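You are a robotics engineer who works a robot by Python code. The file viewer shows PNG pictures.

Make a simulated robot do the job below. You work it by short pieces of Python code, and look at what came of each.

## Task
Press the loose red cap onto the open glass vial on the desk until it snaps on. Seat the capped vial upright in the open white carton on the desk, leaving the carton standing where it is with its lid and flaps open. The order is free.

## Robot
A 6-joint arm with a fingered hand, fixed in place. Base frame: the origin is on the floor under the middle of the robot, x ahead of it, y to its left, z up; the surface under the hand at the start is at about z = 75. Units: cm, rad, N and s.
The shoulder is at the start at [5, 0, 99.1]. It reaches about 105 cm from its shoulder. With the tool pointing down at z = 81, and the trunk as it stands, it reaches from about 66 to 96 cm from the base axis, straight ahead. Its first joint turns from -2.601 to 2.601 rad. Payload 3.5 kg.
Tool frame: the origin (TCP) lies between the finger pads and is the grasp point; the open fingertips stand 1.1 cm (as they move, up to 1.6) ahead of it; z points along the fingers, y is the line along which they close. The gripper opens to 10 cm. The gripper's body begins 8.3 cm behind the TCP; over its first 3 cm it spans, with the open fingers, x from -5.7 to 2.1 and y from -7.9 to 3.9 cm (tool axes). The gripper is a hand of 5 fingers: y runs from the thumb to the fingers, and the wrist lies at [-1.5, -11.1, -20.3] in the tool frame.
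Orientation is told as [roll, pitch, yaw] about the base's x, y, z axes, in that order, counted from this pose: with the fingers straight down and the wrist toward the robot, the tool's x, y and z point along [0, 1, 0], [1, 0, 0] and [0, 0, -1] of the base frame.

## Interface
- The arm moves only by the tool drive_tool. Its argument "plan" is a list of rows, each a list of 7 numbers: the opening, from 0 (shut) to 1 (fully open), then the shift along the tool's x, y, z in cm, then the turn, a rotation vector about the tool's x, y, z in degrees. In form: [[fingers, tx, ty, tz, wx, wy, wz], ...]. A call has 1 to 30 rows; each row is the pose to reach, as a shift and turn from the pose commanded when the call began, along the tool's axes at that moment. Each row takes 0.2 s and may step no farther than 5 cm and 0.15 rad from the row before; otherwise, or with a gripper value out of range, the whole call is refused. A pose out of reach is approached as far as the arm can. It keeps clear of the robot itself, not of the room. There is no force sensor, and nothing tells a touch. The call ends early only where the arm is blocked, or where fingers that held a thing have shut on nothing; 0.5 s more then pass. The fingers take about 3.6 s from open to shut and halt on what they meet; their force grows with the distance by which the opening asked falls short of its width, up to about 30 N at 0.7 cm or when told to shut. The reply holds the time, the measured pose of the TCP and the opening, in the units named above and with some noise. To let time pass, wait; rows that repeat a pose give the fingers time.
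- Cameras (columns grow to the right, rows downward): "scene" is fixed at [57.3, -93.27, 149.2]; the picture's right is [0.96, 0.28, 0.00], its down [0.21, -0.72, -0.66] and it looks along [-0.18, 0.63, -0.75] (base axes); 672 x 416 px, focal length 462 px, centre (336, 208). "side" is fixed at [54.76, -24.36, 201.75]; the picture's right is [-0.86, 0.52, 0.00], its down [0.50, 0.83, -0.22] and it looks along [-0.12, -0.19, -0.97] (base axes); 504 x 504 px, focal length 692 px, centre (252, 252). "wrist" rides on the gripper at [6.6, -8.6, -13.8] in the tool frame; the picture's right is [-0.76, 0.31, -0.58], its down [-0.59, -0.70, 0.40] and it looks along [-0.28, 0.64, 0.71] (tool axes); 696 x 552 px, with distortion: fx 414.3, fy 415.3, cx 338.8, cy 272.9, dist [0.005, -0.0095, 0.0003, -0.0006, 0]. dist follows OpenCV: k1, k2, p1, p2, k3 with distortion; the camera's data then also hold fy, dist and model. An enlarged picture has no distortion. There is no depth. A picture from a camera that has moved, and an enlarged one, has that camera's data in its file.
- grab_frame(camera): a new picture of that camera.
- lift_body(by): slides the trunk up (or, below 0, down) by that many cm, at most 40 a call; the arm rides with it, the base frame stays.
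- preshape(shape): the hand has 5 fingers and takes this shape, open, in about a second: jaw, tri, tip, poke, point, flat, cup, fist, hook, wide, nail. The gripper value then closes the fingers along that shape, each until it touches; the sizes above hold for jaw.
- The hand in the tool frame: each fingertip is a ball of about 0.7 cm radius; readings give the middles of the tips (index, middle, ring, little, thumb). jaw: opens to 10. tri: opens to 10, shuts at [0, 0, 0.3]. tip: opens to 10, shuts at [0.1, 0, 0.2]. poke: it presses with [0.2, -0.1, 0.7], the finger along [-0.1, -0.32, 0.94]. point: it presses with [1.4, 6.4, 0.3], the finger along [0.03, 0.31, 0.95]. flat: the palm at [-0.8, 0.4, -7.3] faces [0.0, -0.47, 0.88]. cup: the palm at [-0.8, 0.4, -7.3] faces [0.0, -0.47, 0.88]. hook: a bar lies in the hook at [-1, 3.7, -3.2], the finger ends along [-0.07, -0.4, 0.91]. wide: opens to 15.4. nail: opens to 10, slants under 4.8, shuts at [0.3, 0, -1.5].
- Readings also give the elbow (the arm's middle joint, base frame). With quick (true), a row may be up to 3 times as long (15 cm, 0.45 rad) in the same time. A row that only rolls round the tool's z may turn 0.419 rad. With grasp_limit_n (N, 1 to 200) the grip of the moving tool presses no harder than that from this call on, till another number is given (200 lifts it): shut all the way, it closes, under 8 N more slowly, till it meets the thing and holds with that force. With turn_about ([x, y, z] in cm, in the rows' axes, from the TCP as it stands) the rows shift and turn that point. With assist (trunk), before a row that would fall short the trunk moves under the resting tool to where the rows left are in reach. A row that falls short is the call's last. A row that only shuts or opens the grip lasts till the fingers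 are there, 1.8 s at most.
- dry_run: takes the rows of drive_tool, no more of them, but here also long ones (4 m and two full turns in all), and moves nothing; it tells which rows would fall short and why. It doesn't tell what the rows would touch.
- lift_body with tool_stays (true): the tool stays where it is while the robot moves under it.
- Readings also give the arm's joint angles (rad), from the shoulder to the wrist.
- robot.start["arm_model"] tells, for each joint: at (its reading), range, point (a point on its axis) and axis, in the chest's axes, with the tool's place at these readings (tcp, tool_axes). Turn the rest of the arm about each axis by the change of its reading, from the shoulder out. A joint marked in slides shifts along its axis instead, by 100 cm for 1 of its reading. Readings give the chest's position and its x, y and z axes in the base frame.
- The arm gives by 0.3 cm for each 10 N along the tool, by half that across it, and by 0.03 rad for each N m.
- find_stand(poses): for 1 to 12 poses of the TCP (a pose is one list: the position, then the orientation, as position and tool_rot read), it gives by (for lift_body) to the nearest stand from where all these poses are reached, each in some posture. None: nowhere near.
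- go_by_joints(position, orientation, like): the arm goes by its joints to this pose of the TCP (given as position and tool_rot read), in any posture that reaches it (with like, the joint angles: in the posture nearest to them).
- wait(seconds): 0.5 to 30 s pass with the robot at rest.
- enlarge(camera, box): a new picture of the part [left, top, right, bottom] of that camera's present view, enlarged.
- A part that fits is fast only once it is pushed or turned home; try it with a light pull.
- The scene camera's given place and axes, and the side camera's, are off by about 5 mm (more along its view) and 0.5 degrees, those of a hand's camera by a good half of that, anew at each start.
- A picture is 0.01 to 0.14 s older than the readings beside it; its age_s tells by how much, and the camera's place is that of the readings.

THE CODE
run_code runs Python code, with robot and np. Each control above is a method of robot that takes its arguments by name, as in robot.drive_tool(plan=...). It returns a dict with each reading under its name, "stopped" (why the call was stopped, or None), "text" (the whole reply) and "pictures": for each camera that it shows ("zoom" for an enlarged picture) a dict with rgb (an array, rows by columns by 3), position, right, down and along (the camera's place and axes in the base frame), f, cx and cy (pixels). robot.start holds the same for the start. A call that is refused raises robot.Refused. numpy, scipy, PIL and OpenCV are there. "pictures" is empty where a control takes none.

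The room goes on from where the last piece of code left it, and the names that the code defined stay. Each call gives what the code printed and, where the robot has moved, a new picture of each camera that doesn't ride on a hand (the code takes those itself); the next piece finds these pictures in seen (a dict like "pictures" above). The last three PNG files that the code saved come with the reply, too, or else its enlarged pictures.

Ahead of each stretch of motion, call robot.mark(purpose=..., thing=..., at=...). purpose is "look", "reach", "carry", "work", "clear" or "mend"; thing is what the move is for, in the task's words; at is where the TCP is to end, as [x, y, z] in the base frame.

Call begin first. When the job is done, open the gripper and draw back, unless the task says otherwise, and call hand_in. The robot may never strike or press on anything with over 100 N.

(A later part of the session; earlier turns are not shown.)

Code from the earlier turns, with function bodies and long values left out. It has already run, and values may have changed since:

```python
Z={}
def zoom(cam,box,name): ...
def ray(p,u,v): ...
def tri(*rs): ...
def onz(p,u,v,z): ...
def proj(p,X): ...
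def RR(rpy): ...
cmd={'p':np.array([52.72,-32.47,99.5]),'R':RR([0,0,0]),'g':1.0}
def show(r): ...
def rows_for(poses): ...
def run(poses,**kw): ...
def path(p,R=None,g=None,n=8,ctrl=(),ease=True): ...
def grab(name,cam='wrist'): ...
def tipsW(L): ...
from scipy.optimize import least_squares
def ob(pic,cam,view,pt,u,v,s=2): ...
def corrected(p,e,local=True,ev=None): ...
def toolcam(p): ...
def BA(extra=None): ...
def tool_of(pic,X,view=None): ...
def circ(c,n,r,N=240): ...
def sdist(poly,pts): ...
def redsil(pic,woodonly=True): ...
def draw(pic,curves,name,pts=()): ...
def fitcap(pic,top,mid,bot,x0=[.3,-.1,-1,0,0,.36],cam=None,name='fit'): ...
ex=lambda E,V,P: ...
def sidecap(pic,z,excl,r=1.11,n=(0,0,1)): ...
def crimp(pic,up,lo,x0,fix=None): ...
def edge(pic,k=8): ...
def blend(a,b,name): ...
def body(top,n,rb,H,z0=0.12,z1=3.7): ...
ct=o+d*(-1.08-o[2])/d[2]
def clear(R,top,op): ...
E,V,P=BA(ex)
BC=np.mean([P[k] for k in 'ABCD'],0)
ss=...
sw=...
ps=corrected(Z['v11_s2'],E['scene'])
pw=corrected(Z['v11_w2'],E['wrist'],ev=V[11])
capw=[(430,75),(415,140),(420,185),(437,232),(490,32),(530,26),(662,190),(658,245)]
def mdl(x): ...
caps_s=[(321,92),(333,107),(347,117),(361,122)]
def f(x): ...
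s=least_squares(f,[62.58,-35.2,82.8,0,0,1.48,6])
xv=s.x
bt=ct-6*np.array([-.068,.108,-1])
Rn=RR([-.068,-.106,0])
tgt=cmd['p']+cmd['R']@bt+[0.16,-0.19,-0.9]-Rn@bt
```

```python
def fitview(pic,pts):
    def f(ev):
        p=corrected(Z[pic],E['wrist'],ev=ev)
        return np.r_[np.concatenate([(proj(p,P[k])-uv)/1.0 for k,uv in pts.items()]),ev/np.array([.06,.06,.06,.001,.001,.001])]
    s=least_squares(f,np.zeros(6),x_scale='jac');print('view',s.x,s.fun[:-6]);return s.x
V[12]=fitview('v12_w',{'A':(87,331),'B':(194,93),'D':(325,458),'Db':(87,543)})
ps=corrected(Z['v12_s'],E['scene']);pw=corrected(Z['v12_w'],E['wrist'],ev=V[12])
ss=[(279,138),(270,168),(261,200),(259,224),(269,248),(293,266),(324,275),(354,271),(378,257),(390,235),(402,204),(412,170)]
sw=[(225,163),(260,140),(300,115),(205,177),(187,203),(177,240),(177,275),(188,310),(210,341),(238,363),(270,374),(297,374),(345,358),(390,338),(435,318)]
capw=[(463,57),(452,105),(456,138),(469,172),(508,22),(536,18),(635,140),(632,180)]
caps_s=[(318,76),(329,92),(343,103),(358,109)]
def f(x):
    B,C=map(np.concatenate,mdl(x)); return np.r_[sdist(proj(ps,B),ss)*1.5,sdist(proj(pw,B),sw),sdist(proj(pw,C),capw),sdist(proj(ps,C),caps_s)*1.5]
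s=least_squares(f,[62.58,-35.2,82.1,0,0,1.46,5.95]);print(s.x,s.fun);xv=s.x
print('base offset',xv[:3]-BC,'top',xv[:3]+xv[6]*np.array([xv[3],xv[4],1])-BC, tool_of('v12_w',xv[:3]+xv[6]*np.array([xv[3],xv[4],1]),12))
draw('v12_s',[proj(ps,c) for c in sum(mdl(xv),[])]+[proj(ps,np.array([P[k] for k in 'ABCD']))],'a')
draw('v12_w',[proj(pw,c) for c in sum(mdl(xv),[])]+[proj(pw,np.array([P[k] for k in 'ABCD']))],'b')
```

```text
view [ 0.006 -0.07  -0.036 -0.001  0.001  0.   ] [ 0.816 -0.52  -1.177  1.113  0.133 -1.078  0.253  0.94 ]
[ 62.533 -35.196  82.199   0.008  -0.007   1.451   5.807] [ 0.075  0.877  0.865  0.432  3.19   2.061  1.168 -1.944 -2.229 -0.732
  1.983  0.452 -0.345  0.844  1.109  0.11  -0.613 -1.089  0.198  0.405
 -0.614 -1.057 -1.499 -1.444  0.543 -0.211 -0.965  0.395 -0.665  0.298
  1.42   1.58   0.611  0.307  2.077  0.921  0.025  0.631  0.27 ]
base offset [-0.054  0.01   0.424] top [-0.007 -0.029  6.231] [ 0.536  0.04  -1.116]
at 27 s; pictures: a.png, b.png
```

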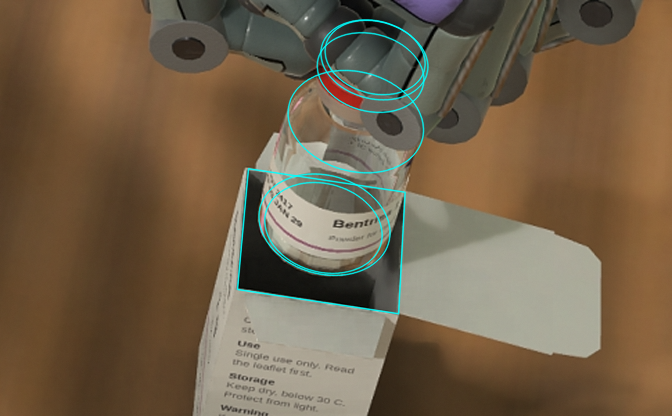

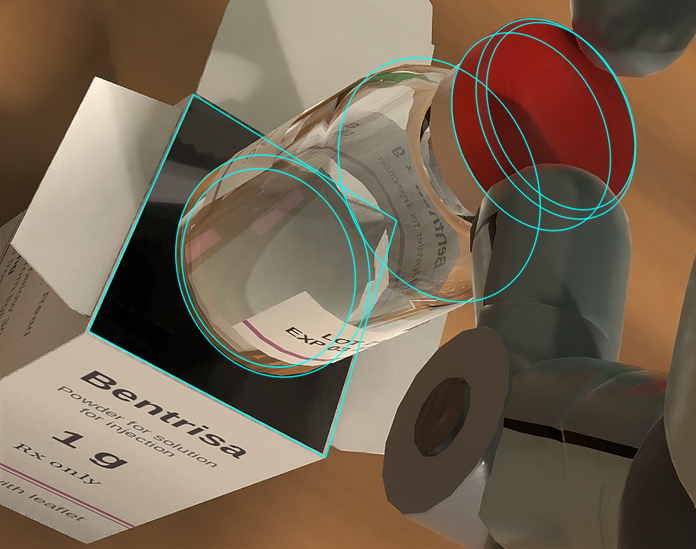

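```python
r=run(path(cmd['p']+[0.04,0,-5.35],n=12)); print(cmd['p'])
zoom('scene',[415,195,495,265],'v13_s')
zoom('wrist',[230,260,400,430],'v13_w')
zoom('side',[133,343,213,423],'v13_d')
```

```text
{'stopped': None, 'time': 29.4, 'position': [62.85, -35.91, 81.58], 'tool_rot': [-0.067, -0.104, -0.002], 'opening': 1.39, 'fingertips': [[0.3, 1.4, -1.52], [-0.84, -1.46, -4.6], [-2.29, -1.88, -5.3], [-3.17, -1.69, -5.92], [0.3, -1.47, -1.49]], 'chest position': [0.12, -0.06, 99.04]}
[ 62.761 -35.88   81.487]
v13_s (416, 672, 3) {'position': array([ 57.3 , -93.27, 149.2 ]), 'right': array([0.961, 0.277, 0.   ]), 'down': array([ 0.209, -0.725, -0.656]), 'along': array([-0.182,  0.631, -0.754]), 'f': 2747.7, 'cx': -371.2, 'cy': 77.3, 'age_s': 0.125}
v13_w (549, 696, 3) {'position': array([ 52.61, -28.34,  93.95]), 'right': array([ 0.238, -0.718,  0.654]), 'down': array([-0.662, -0.612, -0.432]), 'along': array([ 0.71 , -0.33 , -0.622]), 'f': 1342.2, 'cx': 424.8, 'cy': 41.6, 'age_s': 0.122}
v13_d (504, 504, 3) {'position': array([ 54.76, -24.36, 201.75]), 'right': array([-0.857,  0.516,  0.   ]), 'down': array([ 0.503,  0.835, -0.223]), 'along': array([-0.115, -0.191, -0.975]), 'f': 4361.9, 'cx': 749.7, 'cy': -573.3, 'age_s': 0.123}
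at 30 s; pictures: scene, side, v13_s.png, v13_w.png, v13_d.png
```

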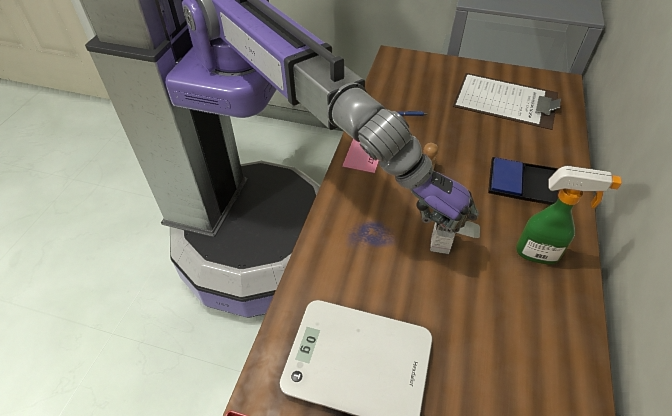

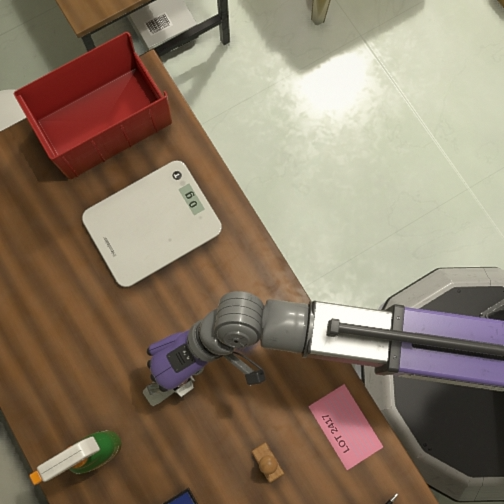

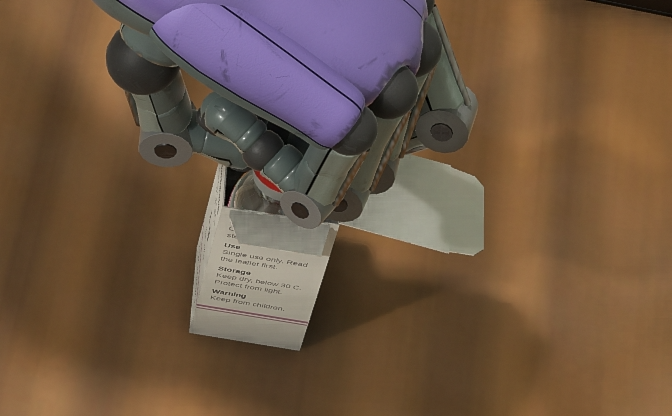

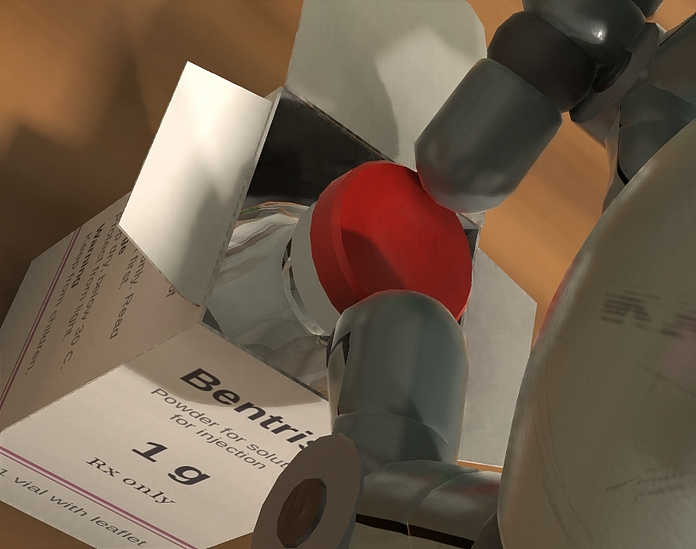

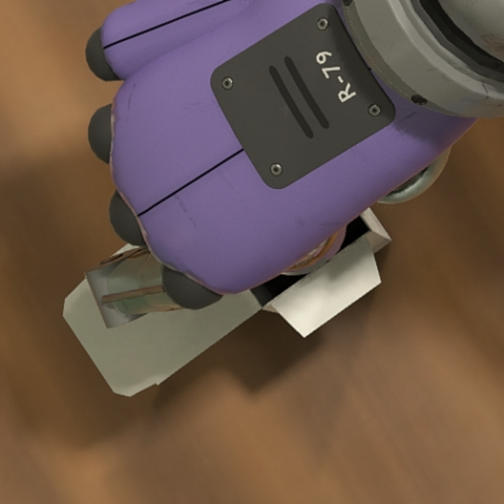

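```python
V[13]=fitview('v13_w',{'A':(198,321),'B':(282,86),'C':(484,218)})
Tl={k:tool_of('v13_w',P[k],13) for k in 'ABCD'}
n=cmd['R'].T@[0,0,1.]; c=np.mean(list(Tl.values()),0)
for nm,p in (('cap top',[.536,.04,-1.1]),('thumb',[.3,-1.5,-1.49]),('index',[.3,1.4,-1.52])): print(nm,cmd['R']@(np.array(p)-c))
```

```text
view [ 0.194 -0.079 -0.07   0.001  0.001 -0.001] [ 2.863 -3.712  0.03  -2.569 -3.401  7.235]
cap top [ 0.077 -0.123  0.804]
thumb [-1.497 -0.332  1.044]
index [ 1.383 -0.33   1.38 ]
at 30 s; pictures: none, as the robot has not moved
```

```python
robot.mark(purpose='clear',thing='capped vial',at=[53,-37,95])
p=cmd['p']+[0,0.03,-0.08]
r=run([(p,cmd['R'],0.0),(p,cmd['R'],0.25)])
zoom('scene',[415,195,495,265],'v14_s')
zoom('wrist',[230,260,400,430],'v14_w')
```

```text
{'stopped': None, 'time': 31.1, 'position': [62.75, -35.92, 81.52], 'tool_rot': [-0.067, -0.104, -0.002], 'opening': 2.59, 'fingertips': [[0.31, 2.0, -1.36], [-0.94, -1.16, -3.52], [-2.3, -1.63, -4.47], [-3.25, -1.63, -5.12], [0.28, -2.1, -1.54]], 'chest position': [0.11, -0.06, 99.04]}
v14_s (416, 672, 3) {'position': array([ 57.3 , -93.27, 149.2 ]), 'right': array([0.961, 0.277, 0.   ]), 'down': array([ 0.209, -0.725, -0.656]), 'along': array([-0.182,  0.631, -0.754]), 'f': 2747.7, 'cx': -371.2, 'cy': 77.3, 'age_s': 0.139}
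v14_w (549, 696, 3) {'position': array([ 52.68, -28.26,  93.87]), 'right': array([ 0.238, -0.717,  0.656]), 'down': array([-0.662, -0.614, -0.43 ]), 'along': array([ 0.711, -0.332, -0.621]), 'f': 1342.2, 'cx': 424.8, 'cy': 41.6, 'age_s': 0.137}
at 31 s; pictures: scene, side, v14_s.png, v14_w.png
```

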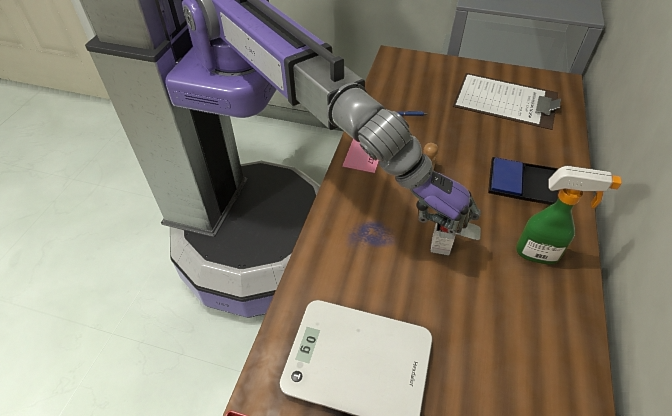

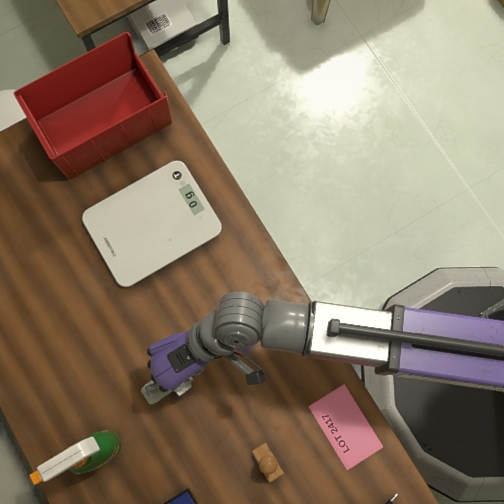

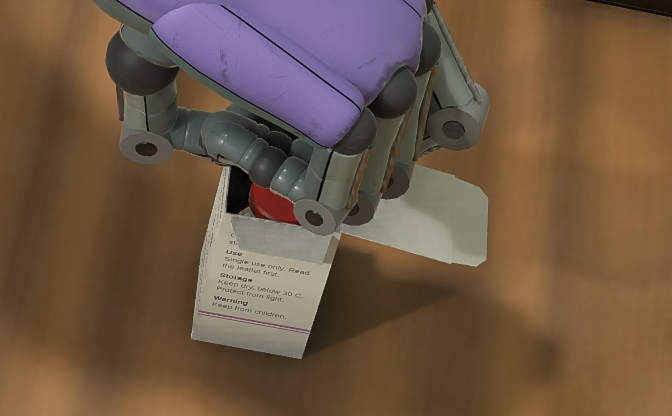

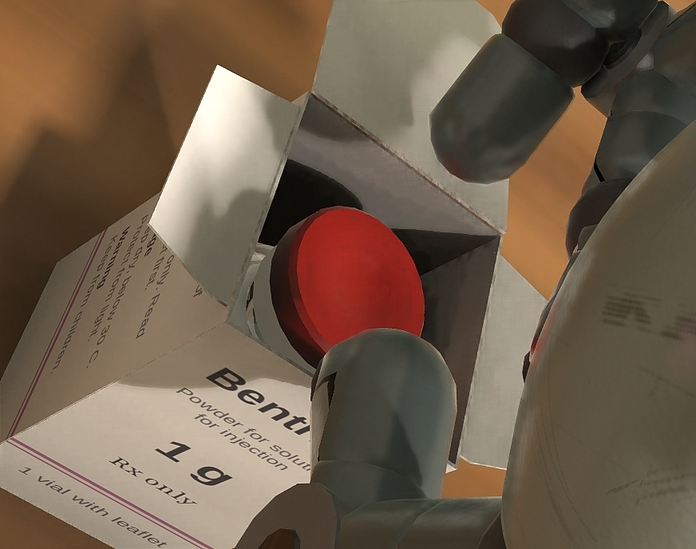

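```python
ps_=path([52.5,-39,95],R=RR([0,0,0]),n=14,ctrl=[[62.7,-35.9,92]])
ps_=[(p,R,0.25 if i<3 else min(1.0,0.25+0.75*(i-2)/11)) for i,(p,R,g) in enumerate(ps_)]
r=run(ps_)
zoom('scene',[415,195,495,265],'v15_s')
zoom('side',[133,343,213,423],'v15_d')
p=robot.grab_frame(camera='wrist')['pictures']['wrist'];u,v=proj(p,[62.6,-35.4,80]);print(u,v)
zoom('wrist',[int(u-75),int(v-65),int(u+75),int(v+65)],'v15_w')
```

```text
{'stopped': None, 'time': 34.4, 'position': [52.49, -39.07, 95.26], 'tool_rot': [-0.004, 0.0, 0.003], 'opening': 9.26, 'fingertips': [[0.17, 5.19, 0.11], [-0.88, -1.15, -3.25], [-2.29, -1.76, -4.04], [-3.41, -1.63, -4.89], [0.19, -5.21, 0.26]], 'chest position': [0.09, -0.07, 99.04]}
v15_s (416, 672, 3) {'position': array([ 57.3 , -93.27, 149.2 ]), 'right': array([0.961, 0.277, 0.   ]), 'down': array([ 0.209, -0.725, -0.656]), 'along': array([-0.182,  0.631, -0.754]), 'f': 2747.7, 'cx': -371.2, 'cy': 77.3, 'age_s': 0.108}
v15_d (504, 504, 3) {'position': array([ 54.76, -24.36, 201.75]), 'right': array([-0.857,  0.516,  0.   ]), 'down': array([ 0.503,  0.835, -0.223]), 'along': array([-0.115, -0.191, -0.975]), 'f': 4361.9, 'cx': 749.7, 'cy': -573.3, 'age_s': 0.106}
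231.12940136313475 274.90102054493974
v15_w (549, 696, 3) {'position': array([ 43.86, -32.34, 108.94]), 'right': array([ 0.307, -0.755,  0.58 ]), 'down': array([-0.702, -0.591, -0.398]), 'along': array([ 0.643, -0.285, -0.711]), 'f': 1755.7, 'cx': 804.1, 'cy': 269.9, 'age_s': 0.105}
at 34 s; pictures: scene, side, v15_s.png, v15_d.png, v15_w.png
```

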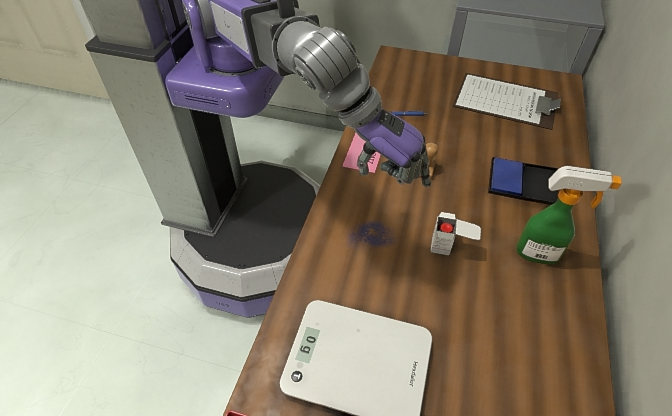

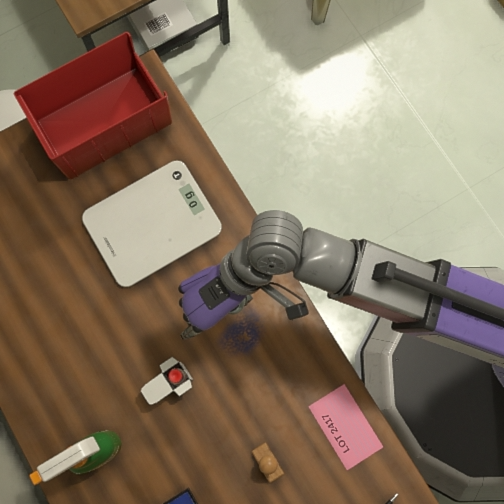

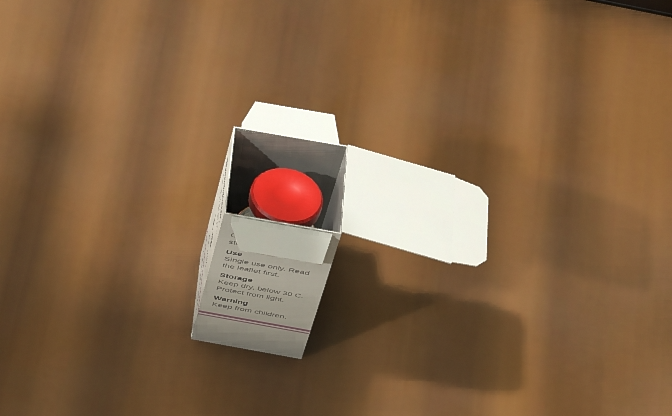

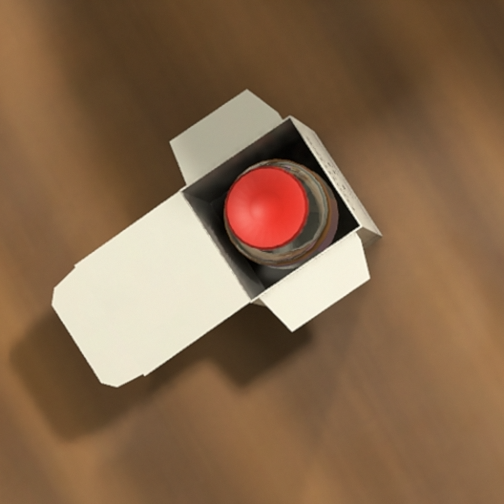

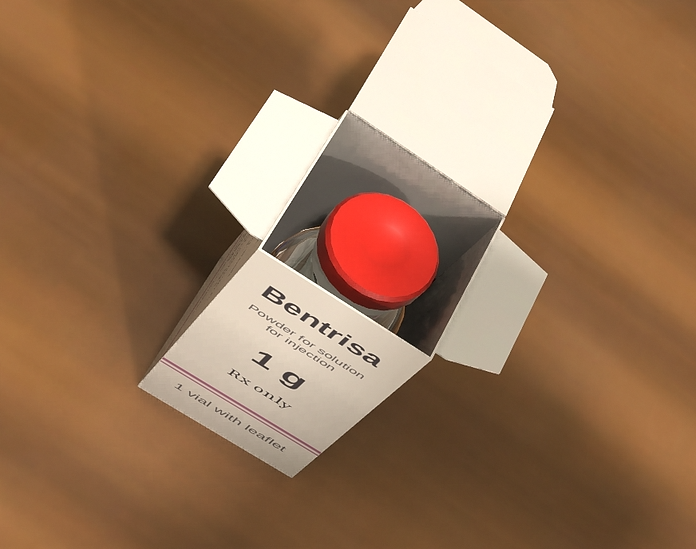

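```python
a=corrected(Z['v15_s'],E['scene']);b=corrected(Z['v15_d'],E['side']);c=corrected(Z['v15_w'],E['wrist'])
print('cap top',tri(ray(a,286,195),ray(b,265.5,207.5),ray(c,384,247)))
K=[tri(ray(a,*u),ray(b,*v),ray(c,*w)) for u,v,w in [((234,127),(359,227),(260,250)),((347,146),(252,300),(348,110)),((342,232),(182,189),(506,215)),((226,213),(290,116),(432,358))]]
print(K); print('carton shift',np.mean([k[0] for k in K],0)-BC)
```

```text
cap top (array([ 62.86, -35.66,  81.22]), [0.06, 0.04, 0.03])
[(array([ 60.88, -33.84,  81.81]), [0.07, 0.06, 0.02]), (array([ 64.39, -33.64,  81.87]), [0.05, 0.03, 0.06]), (array([ 64.59, -37.19,  81.92]), [0.05, 0.06, 0.07]), (array([ 61.07, -37.4 ,  81.83]), [0.03, 0.03, 0.04])]
carton shift [ 0.145 -0.311  0.083]
at 34 s; pictures: none, as the robot has not moved
```

Request:
hand_in()

```text
Handed in.
```

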